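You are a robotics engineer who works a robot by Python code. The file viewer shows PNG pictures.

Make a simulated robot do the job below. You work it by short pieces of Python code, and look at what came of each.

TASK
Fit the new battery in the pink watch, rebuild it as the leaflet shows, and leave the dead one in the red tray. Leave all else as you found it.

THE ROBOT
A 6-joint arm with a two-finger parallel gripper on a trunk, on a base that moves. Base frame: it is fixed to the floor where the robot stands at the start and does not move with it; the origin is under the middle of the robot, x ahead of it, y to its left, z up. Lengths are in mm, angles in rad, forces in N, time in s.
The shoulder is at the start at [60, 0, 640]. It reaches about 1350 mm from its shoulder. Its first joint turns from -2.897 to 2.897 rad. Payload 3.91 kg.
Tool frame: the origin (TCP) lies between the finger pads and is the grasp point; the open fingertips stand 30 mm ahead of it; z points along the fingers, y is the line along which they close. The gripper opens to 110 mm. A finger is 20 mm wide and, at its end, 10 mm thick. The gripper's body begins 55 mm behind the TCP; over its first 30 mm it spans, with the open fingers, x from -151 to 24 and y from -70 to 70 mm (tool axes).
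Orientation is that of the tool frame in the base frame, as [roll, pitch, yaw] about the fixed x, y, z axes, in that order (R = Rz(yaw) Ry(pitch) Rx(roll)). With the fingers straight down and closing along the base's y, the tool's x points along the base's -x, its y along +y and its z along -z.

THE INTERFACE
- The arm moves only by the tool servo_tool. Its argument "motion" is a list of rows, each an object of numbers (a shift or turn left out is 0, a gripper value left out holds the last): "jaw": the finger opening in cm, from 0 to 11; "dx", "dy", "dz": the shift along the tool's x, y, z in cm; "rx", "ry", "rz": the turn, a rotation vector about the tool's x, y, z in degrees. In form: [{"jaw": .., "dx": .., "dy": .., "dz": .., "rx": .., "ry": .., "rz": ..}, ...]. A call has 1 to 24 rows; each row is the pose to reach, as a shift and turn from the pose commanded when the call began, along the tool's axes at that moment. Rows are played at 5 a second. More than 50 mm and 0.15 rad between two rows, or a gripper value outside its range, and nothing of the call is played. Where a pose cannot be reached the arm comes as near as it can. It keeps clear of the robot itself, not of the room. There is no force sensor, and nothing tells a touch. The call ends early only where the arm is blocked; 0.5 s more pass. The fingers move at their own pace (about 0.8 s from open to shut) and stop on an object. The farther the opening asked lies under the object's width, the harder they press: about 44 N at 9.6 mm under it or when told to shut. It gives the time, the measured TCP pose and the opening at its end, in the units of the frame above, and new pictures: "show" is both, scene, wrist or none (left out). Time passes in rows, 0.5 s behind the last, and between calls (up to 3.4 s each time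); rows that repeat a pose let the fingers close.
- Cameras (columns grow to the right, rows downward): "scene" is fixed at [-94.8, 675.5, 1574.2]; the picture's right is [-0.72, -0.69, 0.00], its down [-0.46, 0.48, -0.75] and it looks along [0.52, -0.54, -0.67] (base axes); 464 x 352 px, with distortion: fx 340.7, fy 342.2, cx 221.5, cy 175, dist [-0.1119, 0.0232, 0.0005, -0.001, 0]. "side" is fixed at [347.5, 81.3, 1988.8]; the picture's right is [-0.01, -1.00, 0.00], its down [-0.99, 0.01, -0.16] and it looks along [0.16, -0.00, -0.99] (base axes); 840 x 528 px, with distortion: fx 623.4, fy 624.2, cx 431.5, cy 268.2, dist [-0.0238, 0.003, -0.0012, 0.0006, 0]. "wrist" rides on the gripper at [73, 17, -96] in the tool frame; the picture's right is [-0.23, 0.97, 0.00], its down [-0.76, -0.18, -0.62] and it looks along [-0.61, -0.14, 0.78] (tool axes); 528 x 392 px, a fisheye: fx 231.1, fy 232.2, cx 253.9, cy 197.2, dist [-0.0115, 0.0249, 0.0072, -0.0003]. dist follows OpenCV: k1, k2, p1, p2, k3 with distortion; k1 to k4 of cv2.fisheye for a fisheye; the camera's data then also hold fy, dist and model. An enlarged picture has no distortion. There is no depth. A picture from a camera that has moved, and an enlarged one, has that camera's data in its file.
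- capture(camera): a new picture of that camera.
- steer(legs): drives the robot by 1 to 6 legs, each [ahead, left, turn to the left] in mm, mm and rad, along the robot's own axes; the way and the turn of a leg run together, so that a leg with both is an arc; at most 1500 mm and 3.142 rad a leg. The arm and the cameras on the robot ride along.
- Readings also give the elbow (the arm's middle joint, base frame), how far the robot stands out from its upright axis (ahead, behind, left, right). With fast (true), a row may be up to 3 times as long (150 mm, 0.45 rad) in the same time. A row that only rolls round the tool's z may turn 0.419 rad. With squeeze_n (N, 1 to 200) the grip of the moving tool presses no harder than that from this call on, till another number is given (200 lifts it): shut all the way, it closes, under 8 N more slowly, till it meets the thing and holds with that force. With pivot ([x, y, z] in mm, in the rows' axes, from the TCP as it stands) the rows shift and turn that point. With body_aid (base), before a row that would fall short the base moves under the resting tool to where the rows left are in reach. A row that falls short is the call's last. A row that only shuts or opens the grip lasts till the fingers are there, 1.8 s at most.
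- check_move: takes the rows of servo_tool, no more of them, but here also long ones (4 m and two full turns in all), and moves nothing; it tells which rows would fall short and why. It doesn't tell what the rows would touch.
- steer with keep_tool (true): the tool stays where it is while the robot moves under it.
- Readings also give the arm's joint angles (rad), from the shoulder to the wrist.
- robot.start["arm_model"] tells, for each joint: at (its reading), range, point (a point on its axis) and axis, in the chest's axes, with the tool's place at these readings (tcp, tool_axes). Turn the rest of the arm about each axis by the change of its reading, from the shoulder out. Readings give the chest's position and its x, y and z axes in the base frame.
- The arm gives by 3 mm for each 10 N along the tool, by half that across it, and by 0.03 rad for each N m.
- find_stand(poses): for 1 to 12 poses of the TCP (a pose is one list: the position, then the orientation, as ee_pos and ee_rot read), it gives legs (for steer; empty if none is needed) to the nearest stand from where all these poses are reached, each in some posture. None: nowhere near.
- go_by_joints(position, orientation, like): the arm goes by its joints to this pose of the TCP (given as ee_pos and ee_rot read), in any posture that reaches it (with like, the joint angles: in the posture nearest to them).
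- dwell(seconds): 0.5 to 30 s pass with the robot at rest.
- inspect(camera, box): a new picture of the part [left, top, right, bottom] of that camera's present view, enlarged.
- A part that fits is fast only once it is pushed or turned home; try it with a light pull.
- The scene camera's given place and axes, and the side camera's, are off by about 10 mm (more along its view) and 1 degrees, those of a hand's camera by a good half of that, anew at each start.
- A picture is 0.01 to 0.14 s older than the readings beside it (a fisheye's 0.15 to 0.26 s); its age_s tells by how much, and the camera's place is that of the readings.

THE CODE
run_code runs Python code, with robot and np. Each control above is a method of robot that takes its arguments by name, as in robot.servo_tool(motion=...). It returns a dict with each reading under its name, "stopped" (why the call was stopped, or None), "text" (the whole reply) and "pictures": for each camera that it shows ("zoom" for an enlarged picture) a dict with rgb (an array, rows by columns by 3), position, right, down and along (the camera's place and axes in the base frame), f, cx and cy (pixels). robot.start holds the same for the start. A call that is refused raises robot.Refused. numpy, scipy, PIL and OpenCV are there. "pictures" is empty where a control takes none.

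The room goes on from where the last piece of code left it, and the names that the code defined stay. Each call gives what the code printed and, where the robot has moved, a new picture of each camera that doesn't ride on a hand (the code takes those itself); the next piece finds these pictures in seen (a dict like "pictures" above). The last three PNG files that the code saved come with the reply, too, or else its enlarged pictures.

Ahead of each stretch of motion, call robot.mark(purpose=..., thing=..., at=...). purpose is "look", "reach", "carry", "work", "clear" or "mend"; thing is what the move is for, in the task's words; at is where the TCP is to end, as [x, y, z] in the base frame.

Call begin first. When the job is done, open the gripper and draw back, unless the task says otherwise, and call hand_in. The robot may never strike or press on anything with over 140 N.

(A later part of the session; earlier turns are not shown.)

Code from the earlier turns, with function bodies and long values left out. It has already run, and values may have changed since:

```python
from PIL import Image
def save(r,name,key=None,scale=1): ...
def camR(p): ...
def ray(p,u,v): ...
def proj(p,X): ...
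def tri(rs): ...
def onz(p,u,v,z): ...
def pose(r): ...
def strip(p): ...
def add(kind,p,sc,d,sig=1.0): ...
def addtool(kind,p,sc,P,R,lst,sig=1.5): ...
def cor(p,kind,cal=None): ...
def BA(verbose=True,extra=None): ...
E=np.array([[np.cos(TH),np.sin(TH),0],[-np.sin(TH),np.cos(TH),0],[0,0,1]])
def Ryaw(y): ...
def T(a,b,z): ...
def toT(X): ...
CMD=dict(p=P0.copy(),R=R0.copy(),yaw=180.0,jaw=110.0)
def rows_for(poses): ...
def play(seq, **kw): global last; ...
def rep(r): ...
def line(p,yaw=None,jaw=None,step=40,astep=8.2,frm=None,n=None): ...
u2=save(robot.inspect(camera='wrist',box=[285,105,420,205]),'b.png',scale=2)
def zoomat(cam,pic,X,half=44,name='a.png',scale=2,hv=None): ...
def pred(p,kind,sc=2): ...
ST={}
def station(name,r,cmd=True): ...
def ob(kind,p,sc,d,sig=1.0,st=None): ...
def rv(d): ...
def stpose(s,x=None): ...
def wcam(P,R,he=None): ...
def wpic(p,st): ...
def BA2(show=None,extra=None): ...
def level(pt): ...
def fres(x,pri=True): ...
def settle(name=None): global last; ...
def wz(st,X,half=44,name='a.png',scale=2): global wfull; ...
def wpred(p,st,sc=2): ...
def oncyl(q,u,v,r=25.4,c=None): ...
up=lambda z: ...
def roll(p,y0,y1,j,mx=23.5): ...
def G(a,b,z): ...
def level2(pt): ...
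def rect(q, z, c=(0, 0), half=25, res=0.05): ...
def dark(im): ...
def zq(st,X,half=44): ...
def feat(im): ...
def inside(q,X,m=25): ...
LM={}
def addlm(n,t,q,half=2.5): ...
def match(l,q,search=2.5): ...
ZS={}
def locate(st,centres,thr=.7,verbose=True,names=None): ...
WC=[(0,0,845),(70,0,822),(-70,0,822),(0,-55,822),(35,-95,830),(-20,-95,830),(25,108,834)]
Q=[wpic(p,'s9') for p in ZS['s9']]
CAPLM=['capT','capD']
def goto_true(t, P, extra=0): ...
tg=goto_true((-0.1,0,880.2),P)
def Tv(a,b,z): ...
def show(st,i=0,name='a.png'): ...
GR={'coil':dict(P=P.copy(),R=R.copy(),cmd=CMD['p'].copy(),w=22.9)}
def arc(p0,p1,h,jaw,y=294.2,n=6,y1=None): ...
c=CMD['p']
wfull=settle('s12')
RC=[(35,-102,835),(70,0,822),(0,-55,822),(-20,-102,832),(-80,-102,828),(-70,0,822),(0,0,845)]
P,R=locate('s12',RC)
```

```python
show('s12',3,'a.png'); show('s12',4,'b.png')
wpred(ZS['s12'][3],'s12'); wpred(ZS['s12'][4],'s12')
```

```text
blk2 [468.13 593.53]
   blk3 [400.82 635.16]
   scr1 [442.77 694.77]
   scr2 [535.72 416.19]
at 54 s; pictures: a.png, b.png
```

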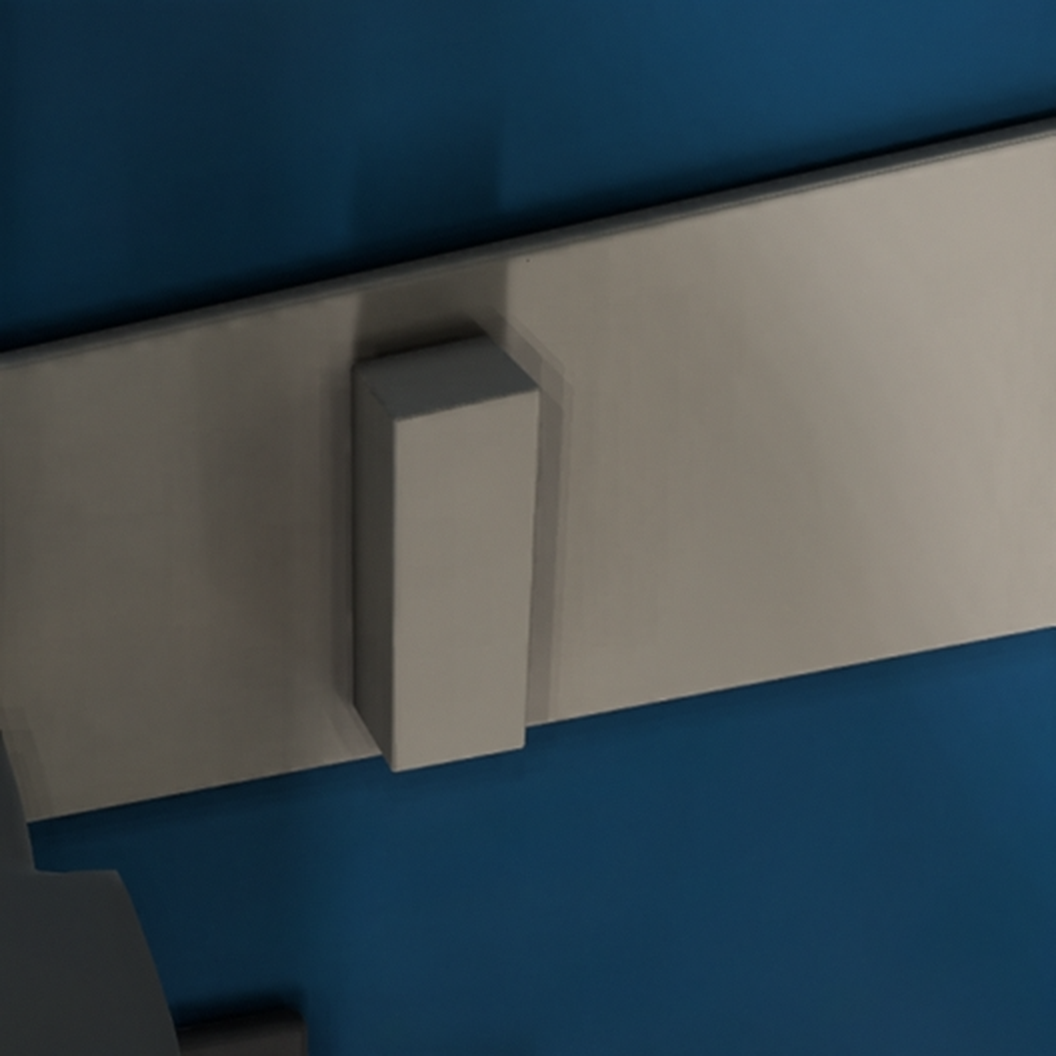

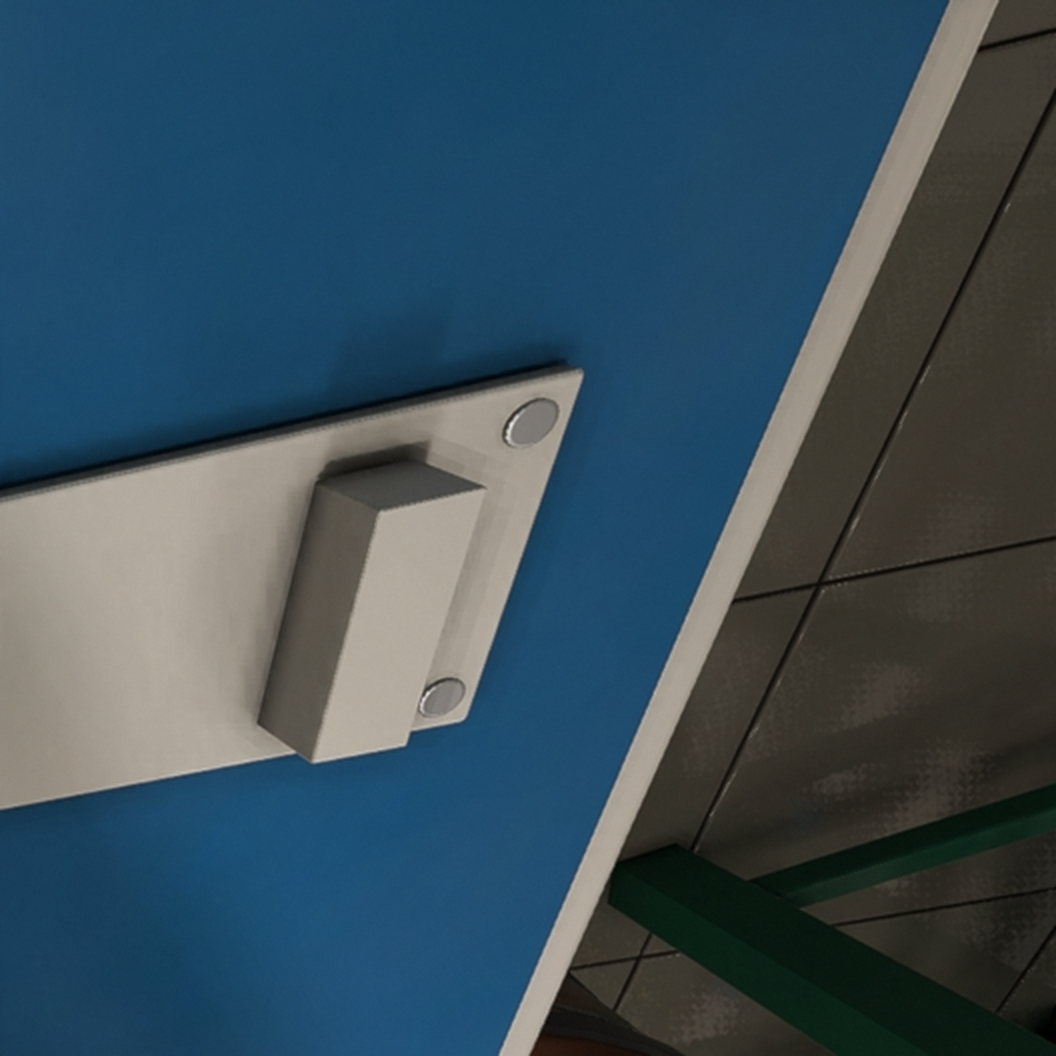

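```python
ob('wrist',ZS['s12'][0],2,dict(k1PR=(392,338),k1MR=(554,306)),1.0,'s12')
ob('wrist',ZS['s12'][3],2,dict(k2PR=(395,420),k2MR=(539,388),k2ML=(524,747),k2PL=(393,771),blk2=(462.5,590)),1.0,'s12')
ob('wrist',ZS['s12'][4],2,dict(k3PR=(379,511),k3MR=(486,487),k3ML=(407,746),k3PL=(314,763),scr2=(532,423),scr1=(443,697)),1.0,'s12')
ob('wrist',u2,2,dict(k1PL=(802,375),k1ML=(747,403),k1MR=(780,520),k1PR=(833,492),k3PL=(200,696),k3ML=(158,719),k3PR=(252,784),k3MR=(214,805)),0.8,'s1')
ob('wrist',ZS['s9'][4],1,{n:proj(Q[4],T(a_,b_,832.7)) for n,(a_,b_) in dict(k1PL=(39.15,-88.75),k1PR=(39.15,-114.25),k1ML=(30.45,-88.75),k1MR=(30.45,-114.25)).items()},1.0,'s9')
def addM(st,skip=()):
    for sc,p,uv,X,n in ST[st]['M']:
        if n in('h0','h1','h2','h3','h4','sc1','sc2') : ob('wrist',p,1,{{'h0':'hole5','h4':'hole1','sc1':'scr1','sc2':'scr2'}.get(n,n):uv},.6,st)
for s_ in('s9','s10','s11','s12'): addM(s_)
ks=['k1PR','k1MR','k1PL','k1ML','k3PR','k3MR','k3PL','k3ML']
def level3(pt): return np.concatenate([level2(pt),np.array([pt['blk1'][2]-pt[k][2] for k in ks]+[pt['hole5'][2]-pt[k][2] for k in('h1','h2','h3')])/.1])
old9=toT(stpose(ST['s9'])[0])
BA2(['hole5','hole1','dot','bPR','ymR','blk1','blk2','blk3','scr1','scr2']+ks,level3)
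print(old9,toT(stpose(ST['s9'])[0]),toT(stpose(ST['s12'])[0]))
```

```text
side [ 6.71  0.72 -1.89  0.16  0.15  0.54]
scene [ 2.19 -3.98 -4.86 -1.29  1.29 -0.31]
he [-3.07 -2.96  5.89  0.28 -0.32 -0.48]
fin [ 0.83  9.75 29.99]
off [-1.11  0.85  2.24  0.04  0.02 -0.06]
he sd [0.23 0.37 0.58 0.08 0.08 0.06 0.14 0.08 0.5 ]
s7 true-read [-0.02 -0.21 -0.14 -0.01 -0.06 -0.08] true-cmd [-1.31  0.8   2.56]
s8 true-read [0.6  0.92 0.22 0.04 0.03 0.06] true-cmd [-1.36  1.78  2.52]
s9 true-read [ 0.17 -1.18  0.37 -0.13  0.02  0.02] true-cmd [-1.28  1.08  1.87]
s10 true-read [-0.36 -0.1  -1.2  -0.08  0.06  0.04] true-cmd [-1.86  0.46  2.41]
s11 true-read [ 0.43 -0.82  0.25  0.11  0.01  0.04] true-cmd [-1.14  1.44  2.17]
s12 true-read [-0.15  0.16 -0.09  0.11 -0.04  0.09] true-cmd [-0.85  0.94  2.71]
hole5 [ 57.93   0.17 822.19] [0.26 0.27 0.66]
hole1 [ 81.98   0.18 822.16] [0.29 0.29 0.66]
dot [ -0.11   0.1  852.6 ] [0.24 0.3  0.76]
bPR [ 12.79 -15.49 849.86] [0.25 0.27 0.67]
ymR [-14.65  -6.92 843.07] [0.25 0.28 0.77]
blk1 [  35.38 -102.14  832.33] [0.37 0.41 0.65]
blk2 [ -19.91 -101.98  832.31] [0.3  0.34 0.66]
blk3 [ -75.09 -101.8   832.35] [0.37 0.44 0.67]
scr1 [-88.97 -88.08 822.5 ] [0.32 0.35 0.67]
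scr2 [ -88.97 -116.08  822.52] [0.36 0.4  0.67]
k1PR [  39.5  -114.66  832.3 ] [0.33 0.34 0.66]
k1MR [  30.69 -114.63  832.35] [0.32 0.34 0.66]
k1PL [ 39.39 -88.98 832.34] [0.32 0.32 0.66]
k1ML [ 30.72 -88.95 832.33] [0.32 0.32 0.66]
k3PR [ -70.31 -114.86  832.32] [0.37 0.39 0.66]
k3MR [ -79.08 -115.05  832.33] [0.37 0.4  0.66]
k3PL [-70.5  -89.24 832.35] [0.36 0.38 0.66]
k3ML [-79.35 -89.18 832.34] [0.36 0.38 0.66]
rms 0.5234071769074982 [('wrist', 's2b', ('F', -1, 1, 0), [1.0, -4.8]), ('wrist', 's9', 'bMR', [-0.0, 2.1])]
[  0.06   0.47 887.91] [  0.07   0.51 888.17] [  35.51 -102.09  872.71]
at 54 s; pictures: none, as the robot has not moved
```

```python
Q=[wpic(p,'s9') for p in ZS['s9']]; Q12=[wpic(p,'s12') for p in ZS['s12']]
LM.clear()
for k in range(5): addlm('h%d'%k,(57.9+6*k,.17,822.2),Q[1],2.0)
addlm('sE',(91.4,10,822.2),Q[1],2.5)
addlm('bk1',(-75.2,11.3,822.5),Q[2],2.5); addlm('bk2',(-75.2,-11.3,822.5),Q[2],2.5)
addlm('tab1',(11.8,-60,822.3),Q[3],2.5); addlm('tab2',(-11.8,-60,822.3),Q[3],2.5); addlm('bolt',(0,-49.6,823.5),Q[3],6)
addlm('pl1',(46.5,-83,822.3),Q[4],2.5)
addlm('ymR',(-14.6,-7,843.1),Q[0],1.2); addlm('ymL',(-14.6,7,843.1),Q[0],1.2)
addlm('pl2',(46.5,-119,822.3),Q12[0],2.5); addlm('sc2',(-89,-116.1,822.5),Q12[4],3.2); addlm('sc1',(-89,-88.1,822.5),Q12[4],2.2)
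addlm('k2',(-24.3,-114.7,832.3),Q12[3],2.0); addlm('k2b',(-15.5,-89.1,832.3),Q12[3],2.0); addlm('k3',(-79.2,-114.9,832.3),Q12[4],2.0)
for s_ in('s10','s11'): P,R=locate(s_,WC)
GR['coil'].update(P=P.copy(),R=R.copy())
P,R=stpose(ST['s12'])
tg=goto_true((35.1+.3,-101.8-.2,862.5),P); c=CMD['p']
r=play([(c*.45+tg*.55,294.2,0),(c*.12+tg*.88,294.2,0),(tg,294.2,0)])
wfull=settle('s13'); P,R=locate('s13',RC); show('s13')
```

```text
s10 hand [ -0.67  -0.14 880.73] +- [0.07 0.07 0.07] true-cmd [-36.57 103.16  10.73] rot [ 0.09  0.05 -0.12] n 14 rms 1.87 ['h0', 'h1', 'h2', 'h3', 'h4', 'sE', 'bk1', 'bk2', 'tab1', 'tab2', 'bolt', 'ymR', 'ymL', 'pl2']
s11 hand [  0.46   0.42 880.81] +- [0.1  0.08 0.08] true-cmd [-35.44 103.72  10.81] rot [-0.27 -0.1  -0.16] n 13 rms 2.1 ['h0', 'h1', 'h2', 'h3', 'h4', 'sE', 'bk1', 'bk2', 'tab1', 'tab2', 'bolt', 'pl1', 'pl2']
t 54.6 tcp [ 727.6 -497.3  863.1] T [  35.38 -101.77  863.1 ] err [-0.41  1.45  3.31] roterr [-0.28 -0.09 -0.2 ] yaw 294.2 w 22.9 q7 -150.8
t 55.1 tcp [ 727.6 -497.4  863.1] T [  35.34 -101.86  863.1 ] err [-0.45  1.35  3.31] roterr [-0.28 -0.09 -0.2 ] yaw 294.2 w 22.9 q7 -150.8
s13 hand [  35.56 -102.    862.83] +- [0.08 0.07 0.1 ] true-cmd [-0.23  1.22  3.05] rot [-0.17 -0.06 -0.12] n 9 rms 1.6 ['h0', 'h1', 'h2', 'bk2', 'pl1', 'sc2', 'k2', 'k2b', 'k3']
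at 55 s; pictures: scene, side, a.png
```

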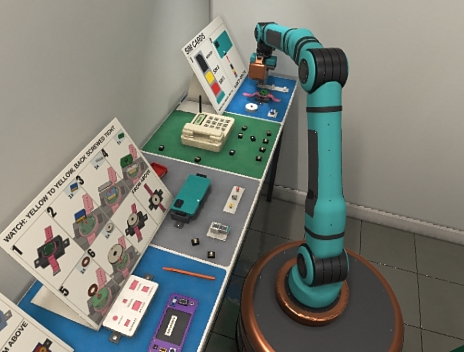

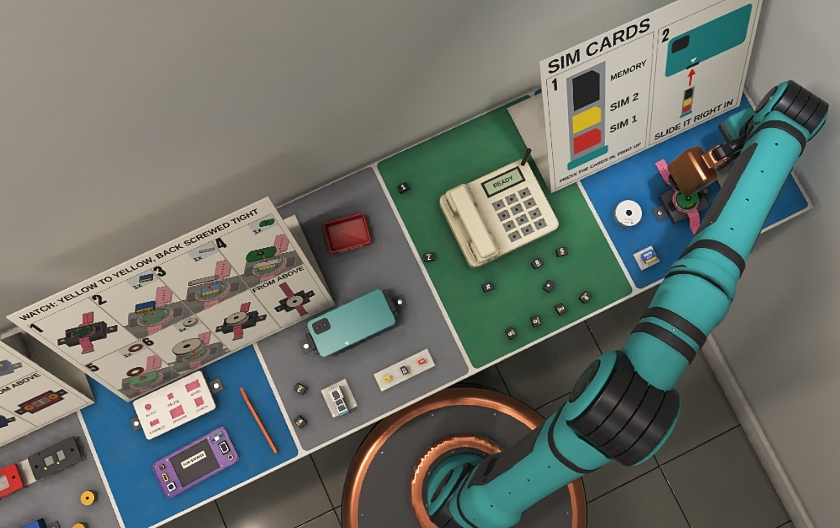

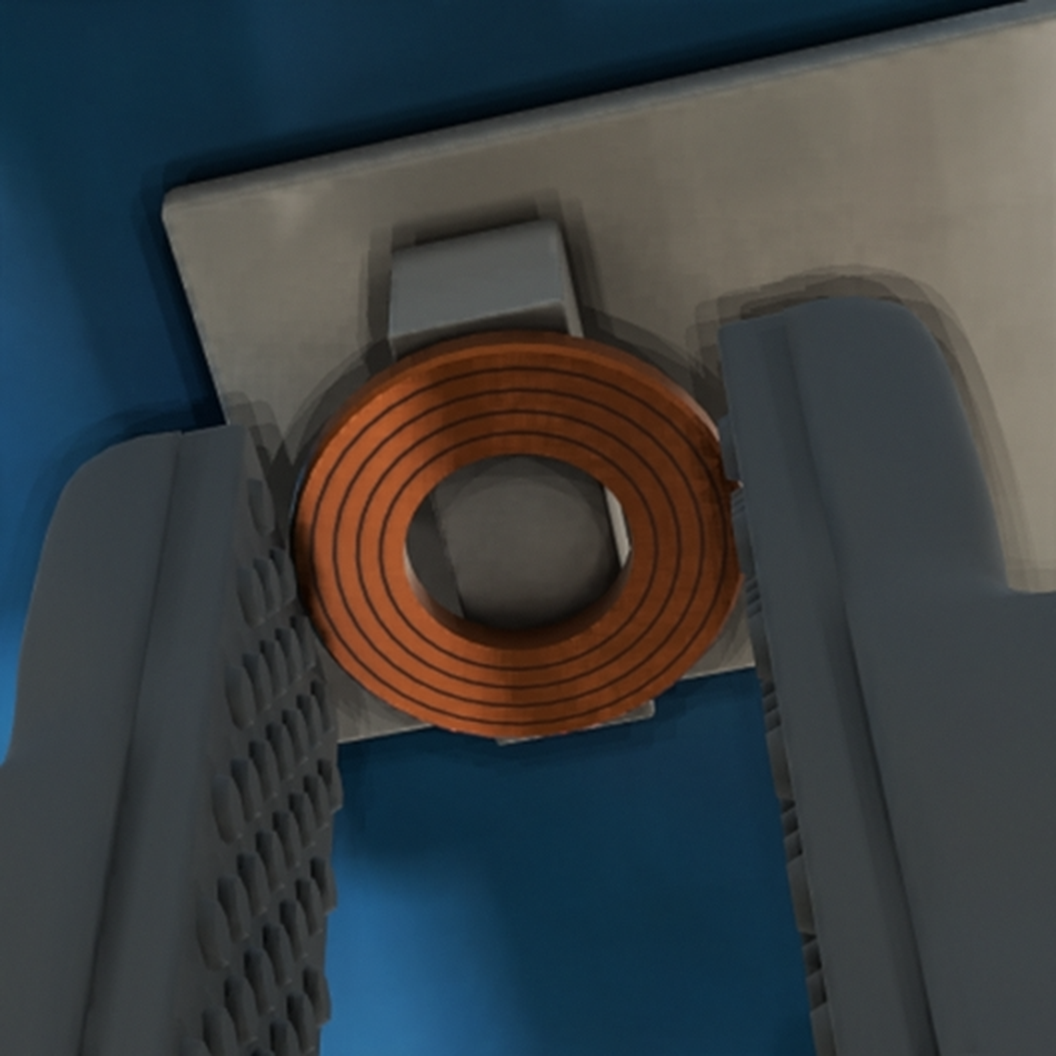

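```python
del LM['pl1'],LM['pl2']
SET={'coil':dict(P=P.copy(),cmd=CMD['p'].copy())}
robot.mark(purpose='clear',thing='coil',at=T(35,-102,880).tolist())
c=CMD['p']; r=play([(c,294.2,34)])
robot.mark(purpose='reach',thing='board',at=T(0,0,877.3).tolist())
OFF=Tv(-1.0,1.2,2.3)
g=G(0.2,0,888)
r=play([(c+up(4),294.2,34),(c+up(14),294.2,34)]+arc(c+up(14),g,10,34,n=6)+[(G(0.2,0,881),294.2,34),(G(0.2,0,877.5),294.2,34)])
wfull=settle('s14'); P,R=locate('s14',WC); show('s14'); 
Image.fromarray(rect(wpic(ZS['s14'][0],'s14'),849.86)).save('b.png')
sv=save(robot.inspect(camera='scene',box=[228,68,305,126]),'c.png',scale=2)
```

```text
t 55.7 tcp [ 728.8 -497.5  863. ] T [  36.39 -102.44  863.  ] err [0.6  0.77 3.21] roterr [-0.17 -0.04 -0.2 ] yaw 294.2 w 33.8 q7 -150.8
t 58.1 tcp [ 654.6 -420.   878. ] T [  0.48  -1.33 878.  ] err [-0.72 -0.13  2.8 ] roterr [-0.17 -0.04 -0.2 ] yaw 294.2 w 33.8 q7 -149.3
t 58.6 tcp [ 654.5 -420.   878.1] T [  0.39  -1.29 878.1 ] err [-0.81 -0.09  2.9 ] roterr [-0.17 -0.04 -0.2 ] yaw 294.2 w 33.8 q7 -149.3
s14 hand [  0.52   0.11 877.7 ] +- [0.06 0.08 0.07] true-cmd [-0.68  1.31  2.5 ] rot [-0.13 -0.   -0.14] n 13 rms 0.18 ['h0', 'h1', 'h2', 'h3', 'h4', 'sE', 'bk1', 'bk2', 'tab1', 'tab2', 'bolt', 'ymR', 'ymL']
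at 59 s; pictures: scene, side, a.png, b.png, c.png
```

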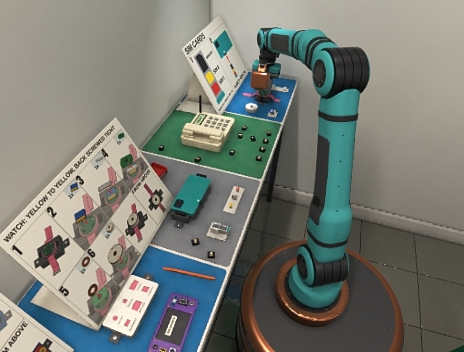

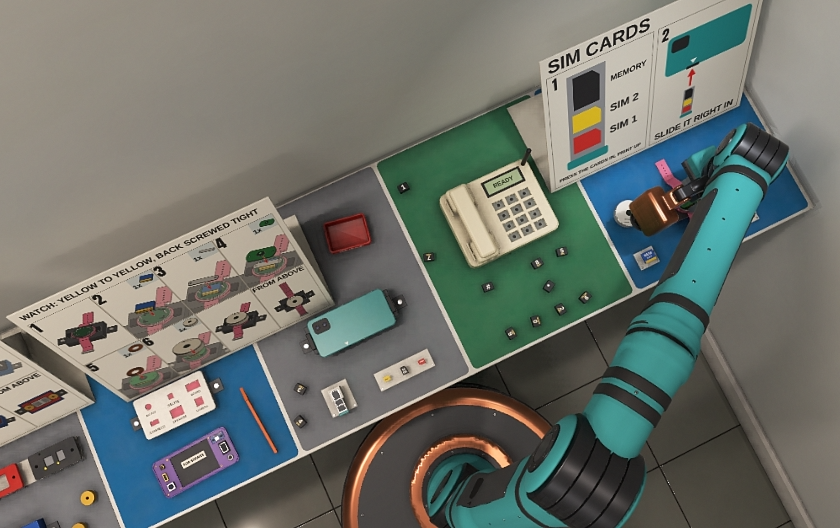

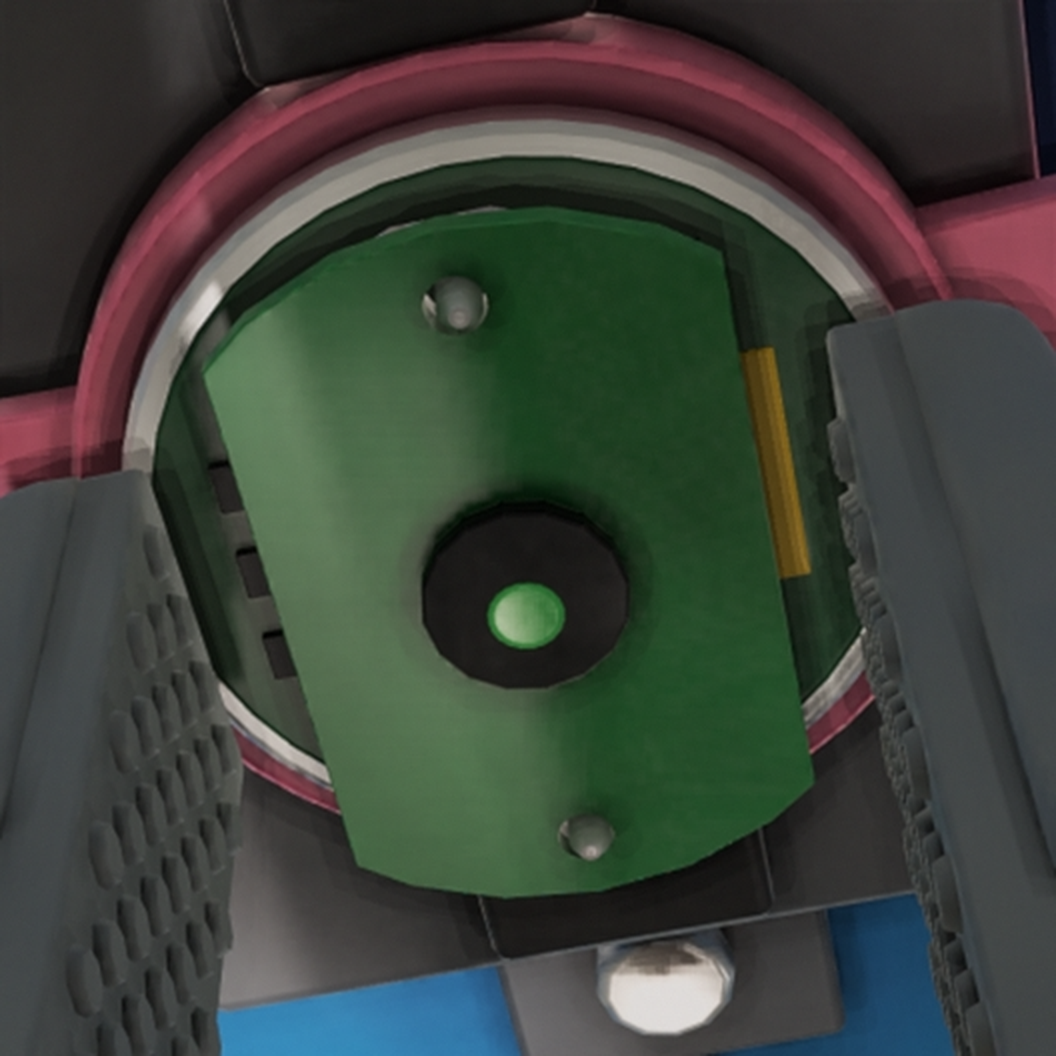

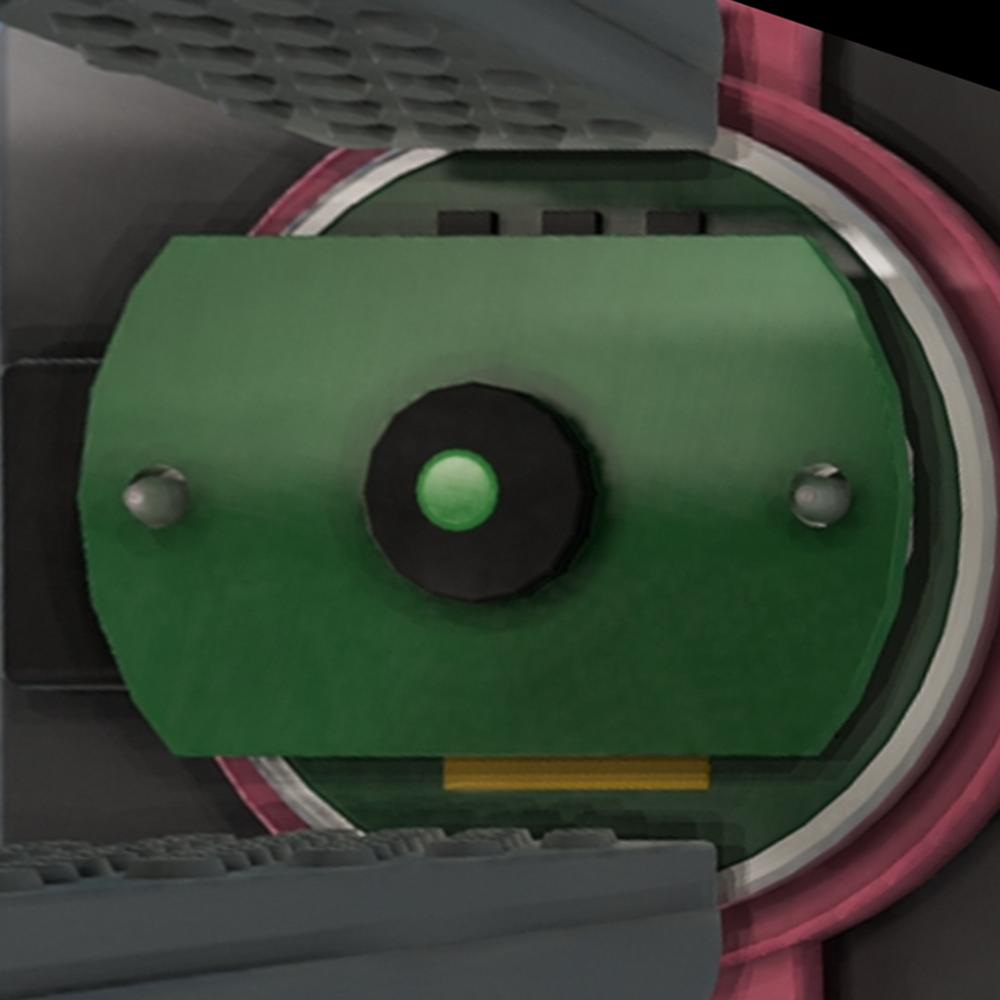

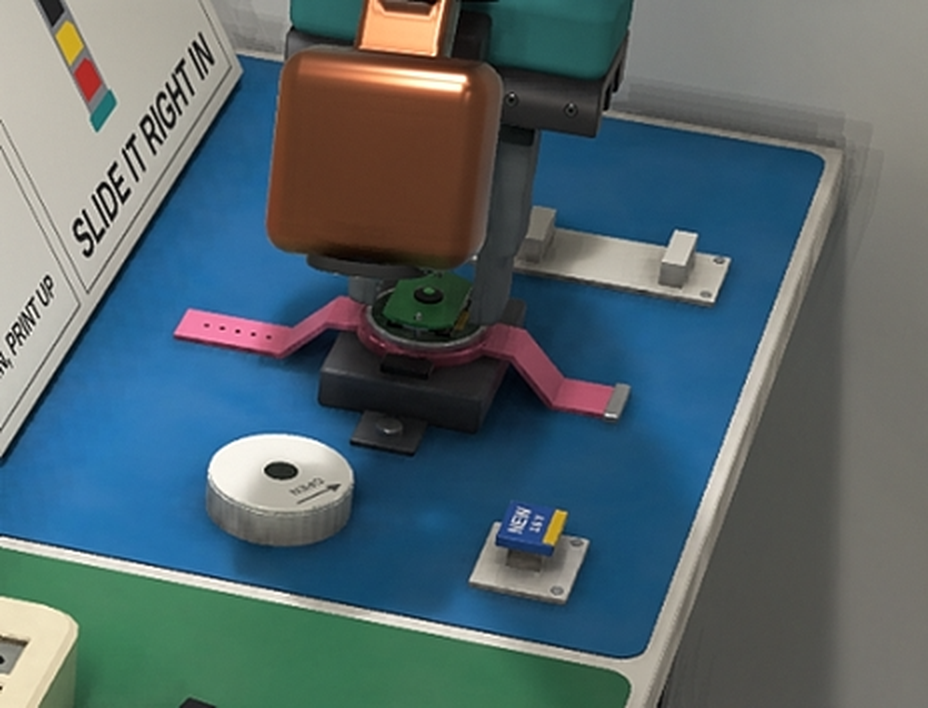

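```python
c=CMD['p']+Tv(-.35,0,-.3)
r=play([(c,294.2,30),(c,294.2,0)],squeeze_n=15)
wfull=settle('s15'); P,R=locate('s15',WC); show('s15')
Image.fromarray(rect(wpic(ZS['s15'][0],'s15'),849.86)).save('b.png')
```

```text
t 59.8 tcp [ 654.2 -417.7  878.8] T [  1.06   0.93 878.8 ] err [0.21 2.13 3.9 ] roterr [ 0.04  0.18 -0.09] yaw 294.2 w 25.4 q7 -149.3
t 60.3 tcp [ 654.3 -417.7  878.8] T [  1.15   0.89 878.8 ] err [0.3  2.09 3.9 ] roterr [ 0.04  0.18 -0.09] yaw 294.2 w 25.4 q7 -149.3
s15 hand [  0.31   0.28 877.03] +- [0.08 0.08 0.07] true-cmd [-0.54  1.48  2.13] rot [ 0.12  0.14 -0.1 ] n 11 rms 0.14 ['h0', 'h1', 'h2', 'h3', 'h4', 'sE', 'bk1', 'bk2', 'tab1', 'tab2', 'bolt']
at 60 s; pictures: scene, side, a.png, b.png
```

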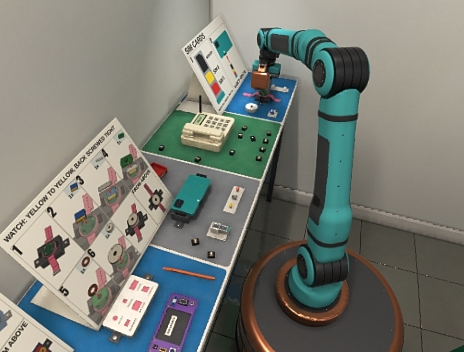

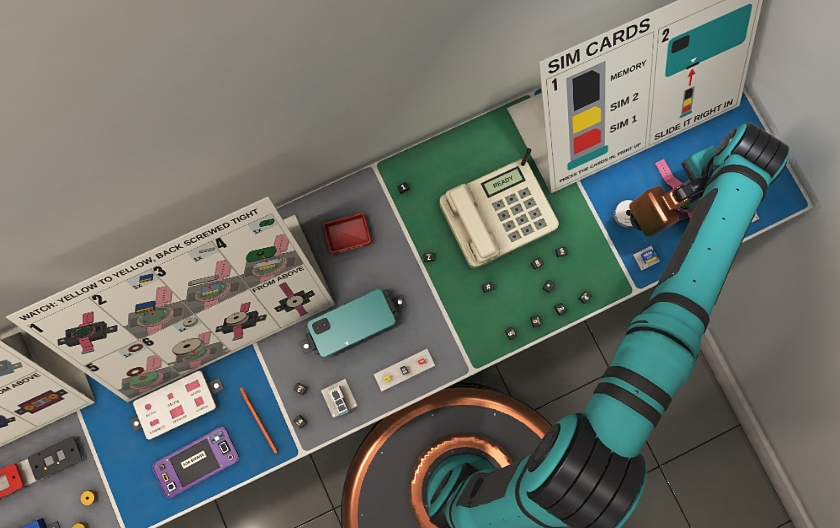

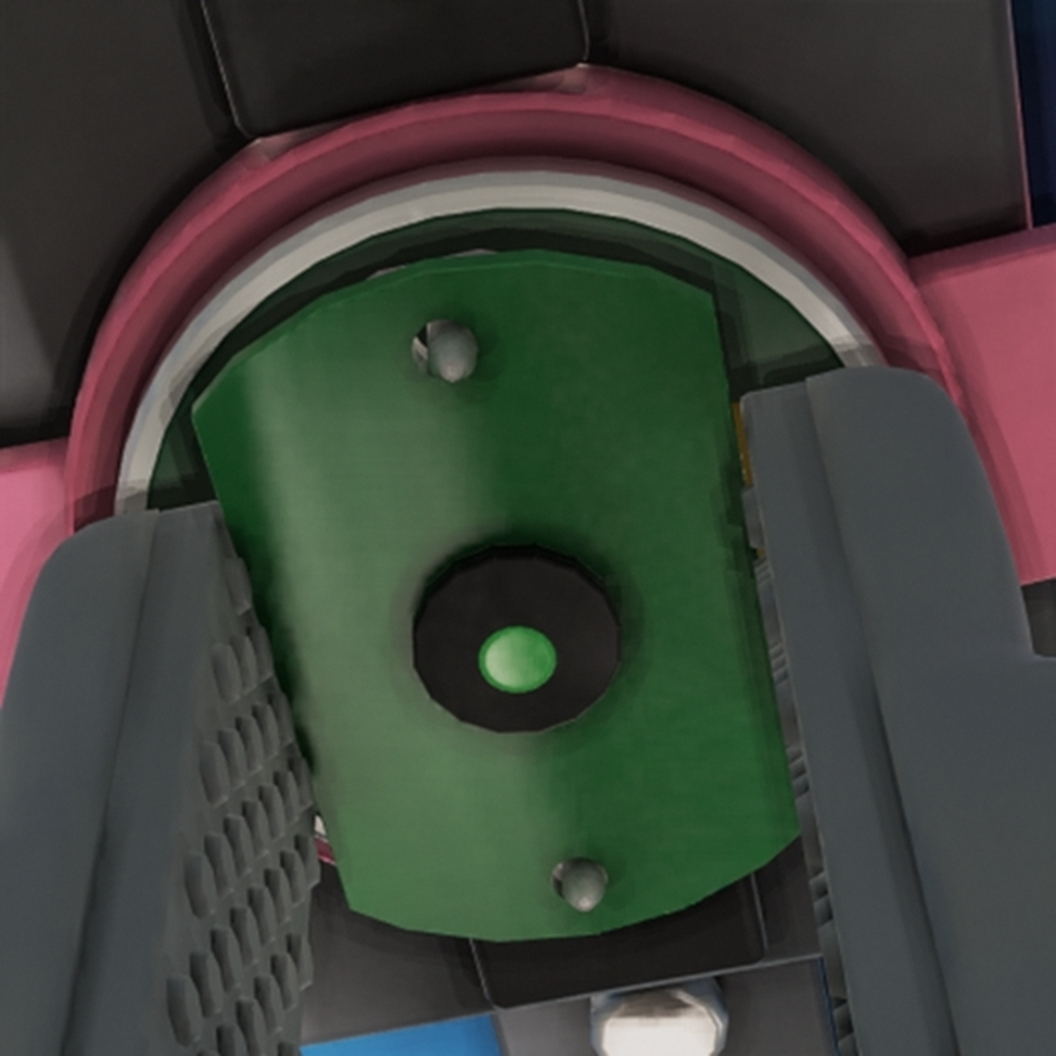

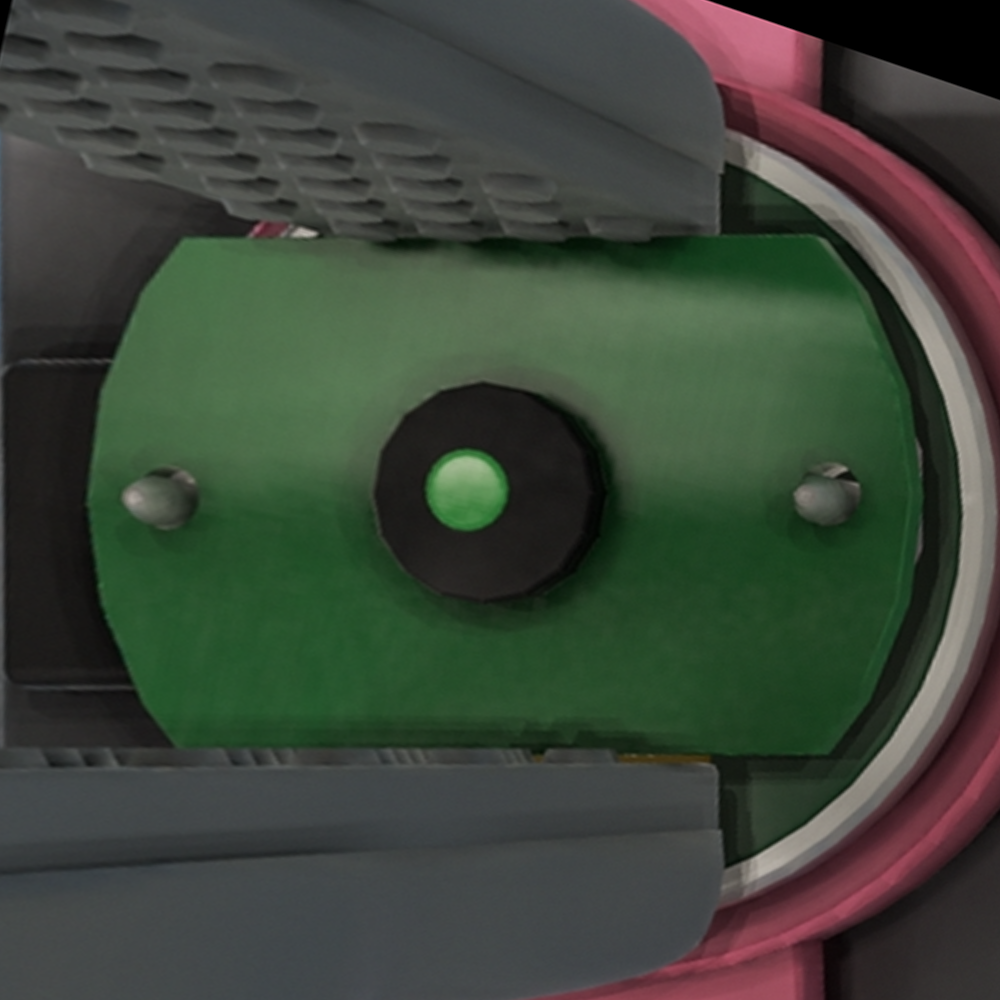

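```python
GR['board']=dict(P=P.copy(),R=R.copy(),cmd=CMD['p'].copy(),w=25.4)
OFF=Tv(-.7,1.3,2.4)
robot.mark(purpose='carry',thing='board',at=T(-19.8,-101.4,860.5).tolist())
c=CMD['p']
r=play([(c+up(1.5),294.2,0),(c+up(4.5),294.2,0),(c+up(11),294.2,0)]+arc(c+up(11),G(-19.8,-101.4,870),10,0,n=7)+[(G(-19.8,-101.4,864),294.2,0)])
RC=[(-20,-102,835),(70,0,822),(0,-55,822),(35,-102,832),(-80,-102,828),(-70,0,822),(0,0,845)]
wfull=settle('s16'); P,R=locate('s16',RC); show('s16')
Image.fromarray(wfull['rgb']).resize((1056,784),Image.LANCZOS).save('b.png')
sv=save(robot.inspect(camera='scene',box=[228,68,305,126]),'c.png',scale=2)
```

```text
t 63.0 tcp [ 676.6 -519.4  865.3] T [ -20.2  -101.02  865.3 ] err [-1.1   1.68  3.7 ] roterr [ 0.1   0.21 -0.09] yaw 294.2 w 25.4 q7 -154.2
t 63.5 tcp [ 676.7 -519.2  865.3] T [ -20.02 -100.88  865.3 ] err [-0.92  1.82  3.7 ] roterr [ 0.04  0.18 -0.09] yaw 294.2 w 25.4 q7 -154.2
s16 hand [ -19.45 -101.78  864.2 ] +- [0.19 0.11 0.32] true-cmd [-0.35  0.92  2.6 ] rot [ 0.05  0.19 -0.08] n 4 rms 0.97 ['bk2', 'sc2', 'sc1', 'k3']
at 64 s; pictures: scene, side, a.png, b.png, c.png
```

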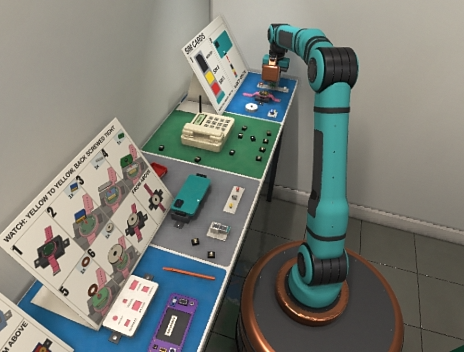

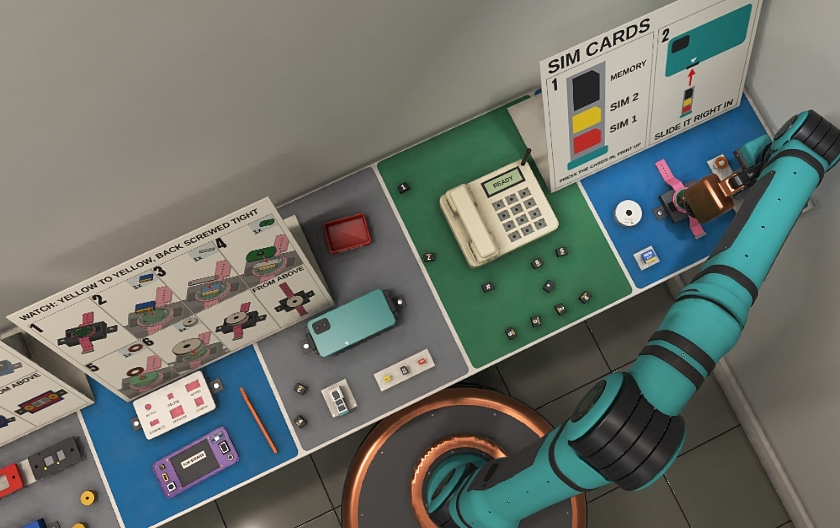

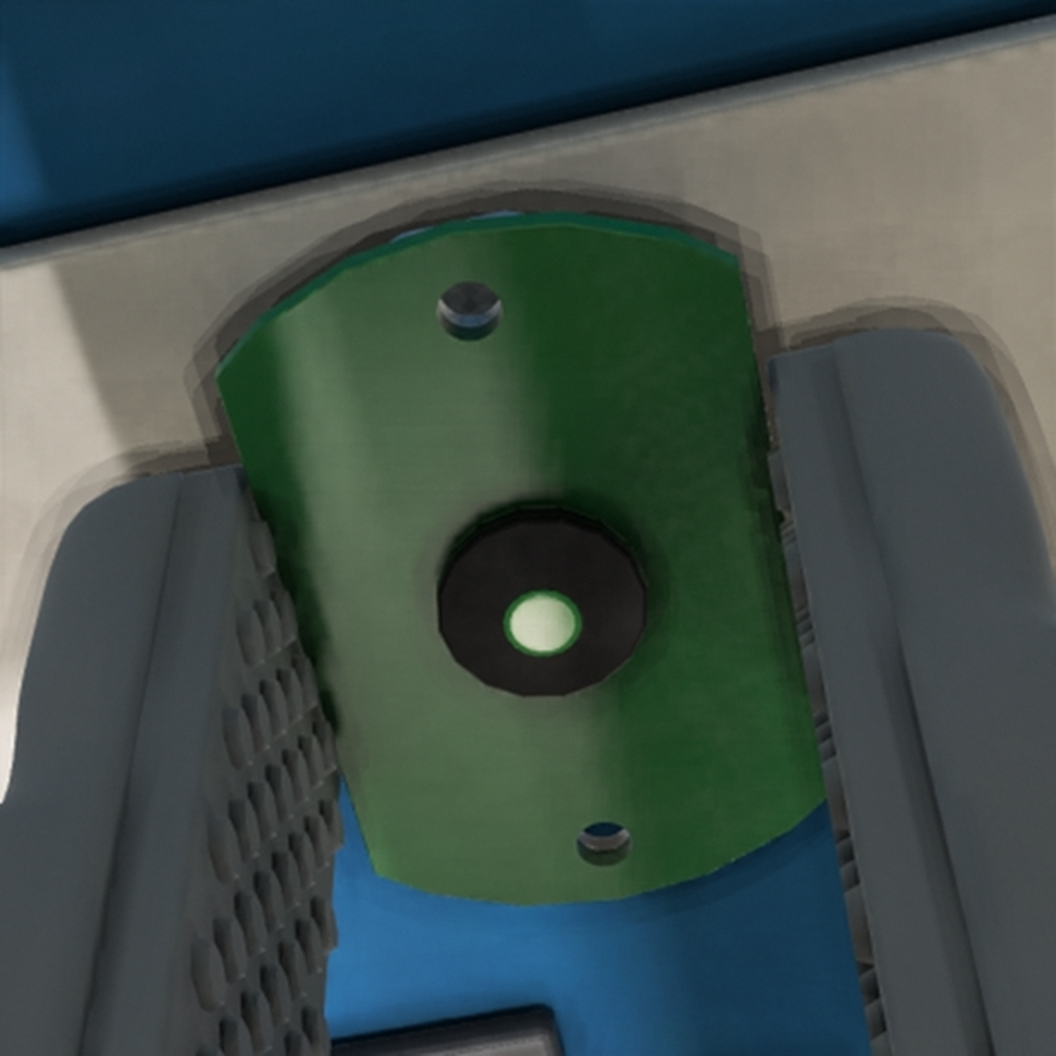

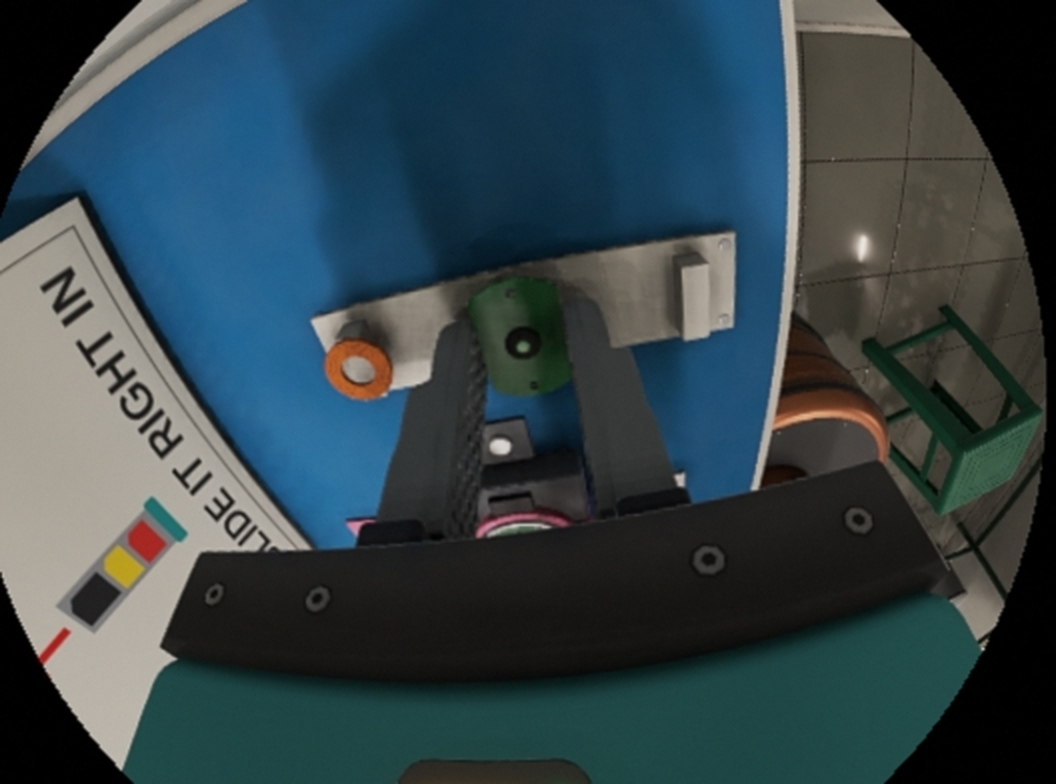

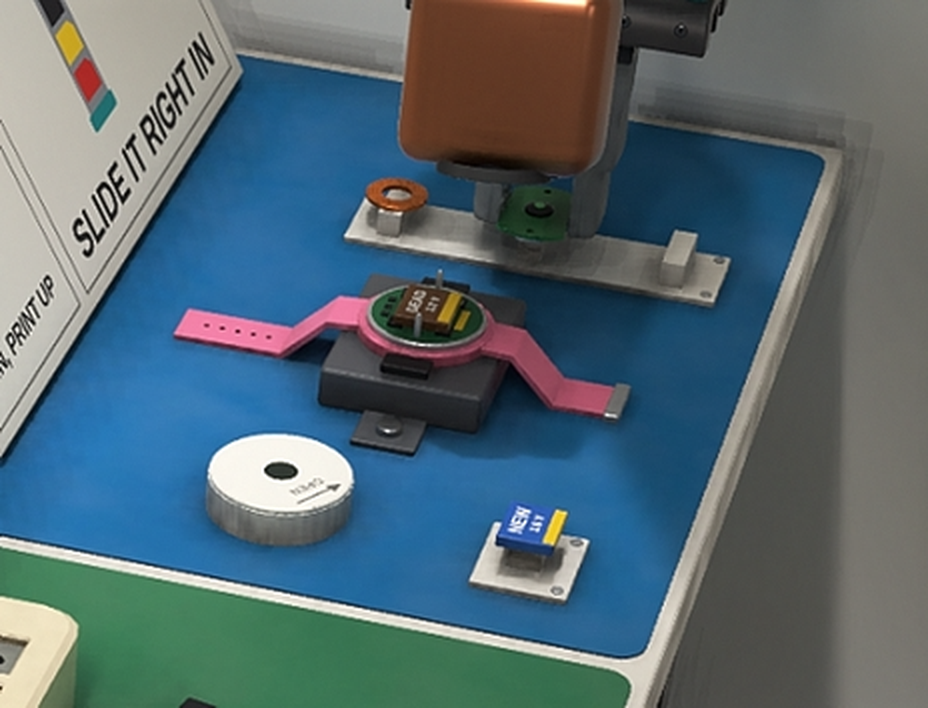

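```python
Pt=P+R@np.array([0,0,27.2])
i1=wz('s16',Pt+Tv(0,-18,0),half=16,name='a.png')
i2=save(robot.inspect(camera='scene',box=[258,78,286,99]),'b.png',scale=2)
i3=save(robot.inspect(camera='side',box=[660,150,770,220]),'c.png')
```

```text
at 64 s; pictures: a.png, b.png, c.png
```

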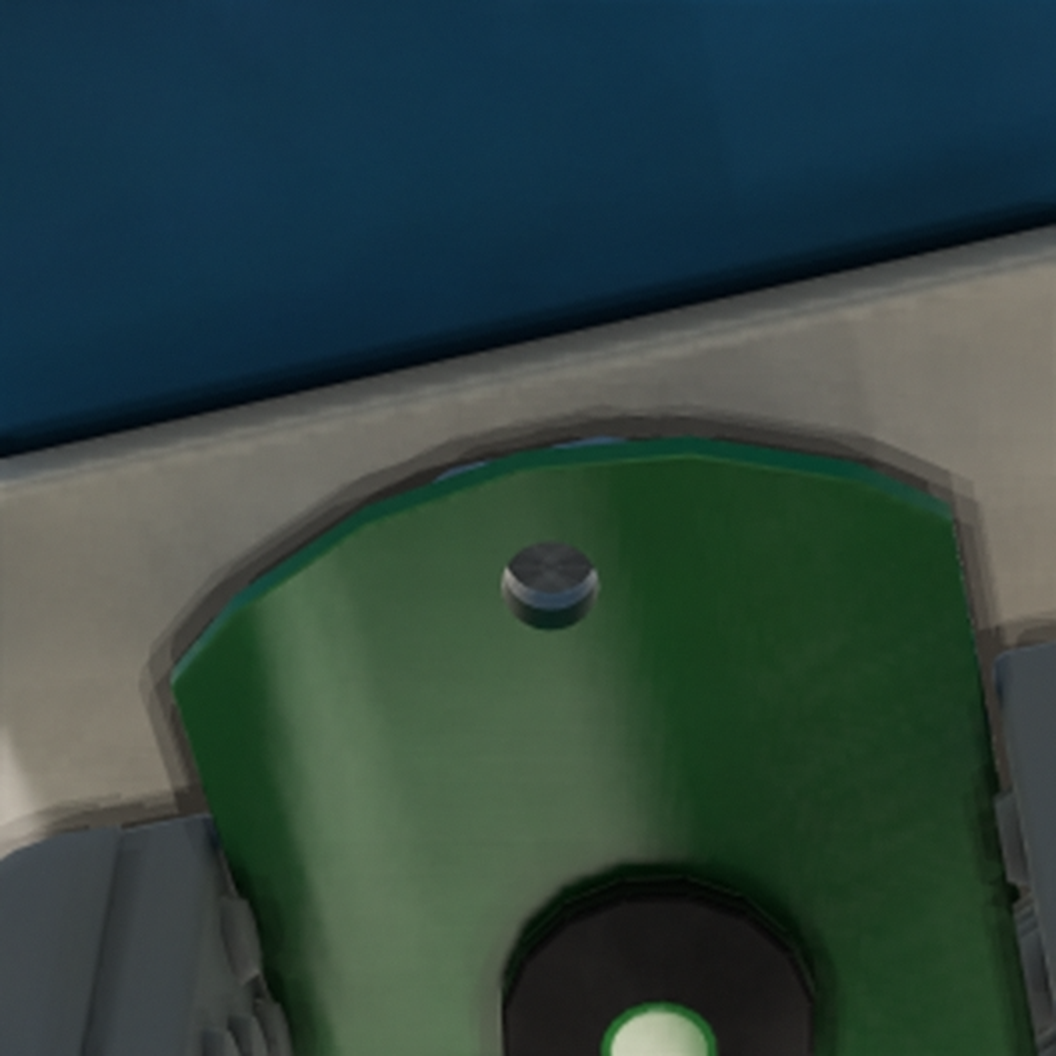

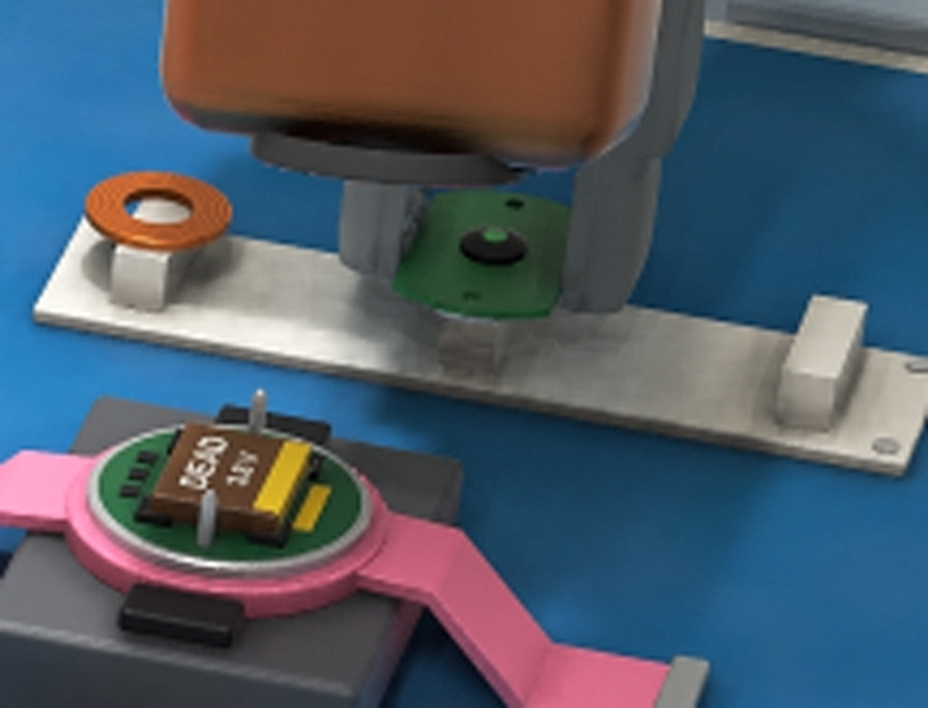

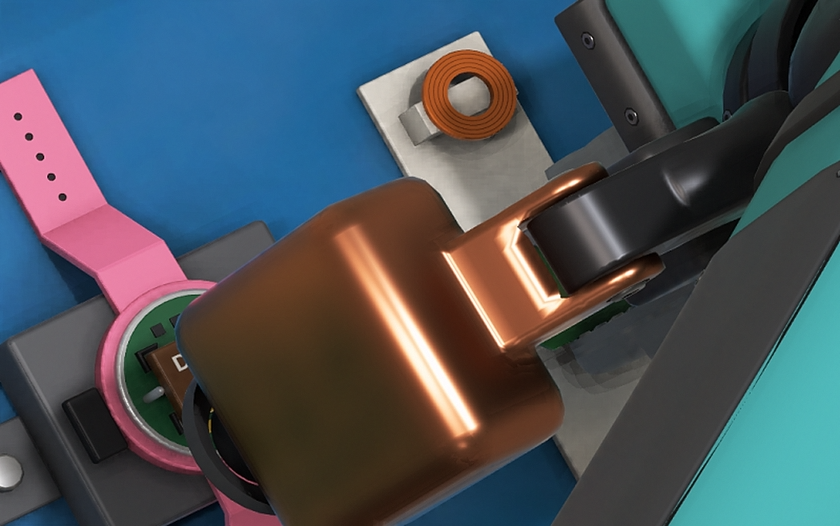

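```python
print([(m[4],round(float(m[0]),2),(proj(wpic(m[1],'s16'),m[3])-m[2]).round(1).tolist()) for m in ST['s16']['M']])
tg=goto_true((-19.8,-101.5,861.2),P); c=CMD['p']
r=play([(c*.35+tg*.65,294.2,0),(tg,294.2,0)])
wfull=settle('s17'); P,R=locate('s17',RC); show('s17')
sv=save(robot.inspect(camera='scene',box=[258,78,286,99]),'b.png',scale=2)
Image.fromarray(rect(wpic(ZS['s17'][3],'s17'),834.7,(35,-102),20)).save('c.png')
```

```text
[('bk2', 0.73, [-0.3, -0.1]), ('sc2', 0.92, [0.8, -0.0]), ('sc1', 0.89, [0.6, -0.5]), ('k3', 0.72, [-2.5, 0.4])]
t 64.1 tcp [ 676.1 -518.8  862.7] T [ -20.41 -100.27  862.7 ] err [-0.95  2.16  4.1 ] roterr [ 0.04  0.18 -0.09] yaw 294.2 w 25.4 q7 -154.2
t 64.6 tcp [ 676.1 -518.8  862.7] T [ -20.41 -100.27  862.7 ] err [-0.95  2.16  4.1 ] roterr [-0.06  0.14 -0.09] yaw 294.2 w 25.4 q7 -154.2
s17 hand [ -19.67 -100.88  862.27] +- [0.18 0.11 0.3 ] true-cmd [-0.21  1.54  3.67] rot [-0.05  0.19 -0.07] n 4 rms 1.12 ['bk2', 'sc2', 'sc1', 'k3']
at 65 s; pictures: scene, side, a.png, b.png, c.png
```

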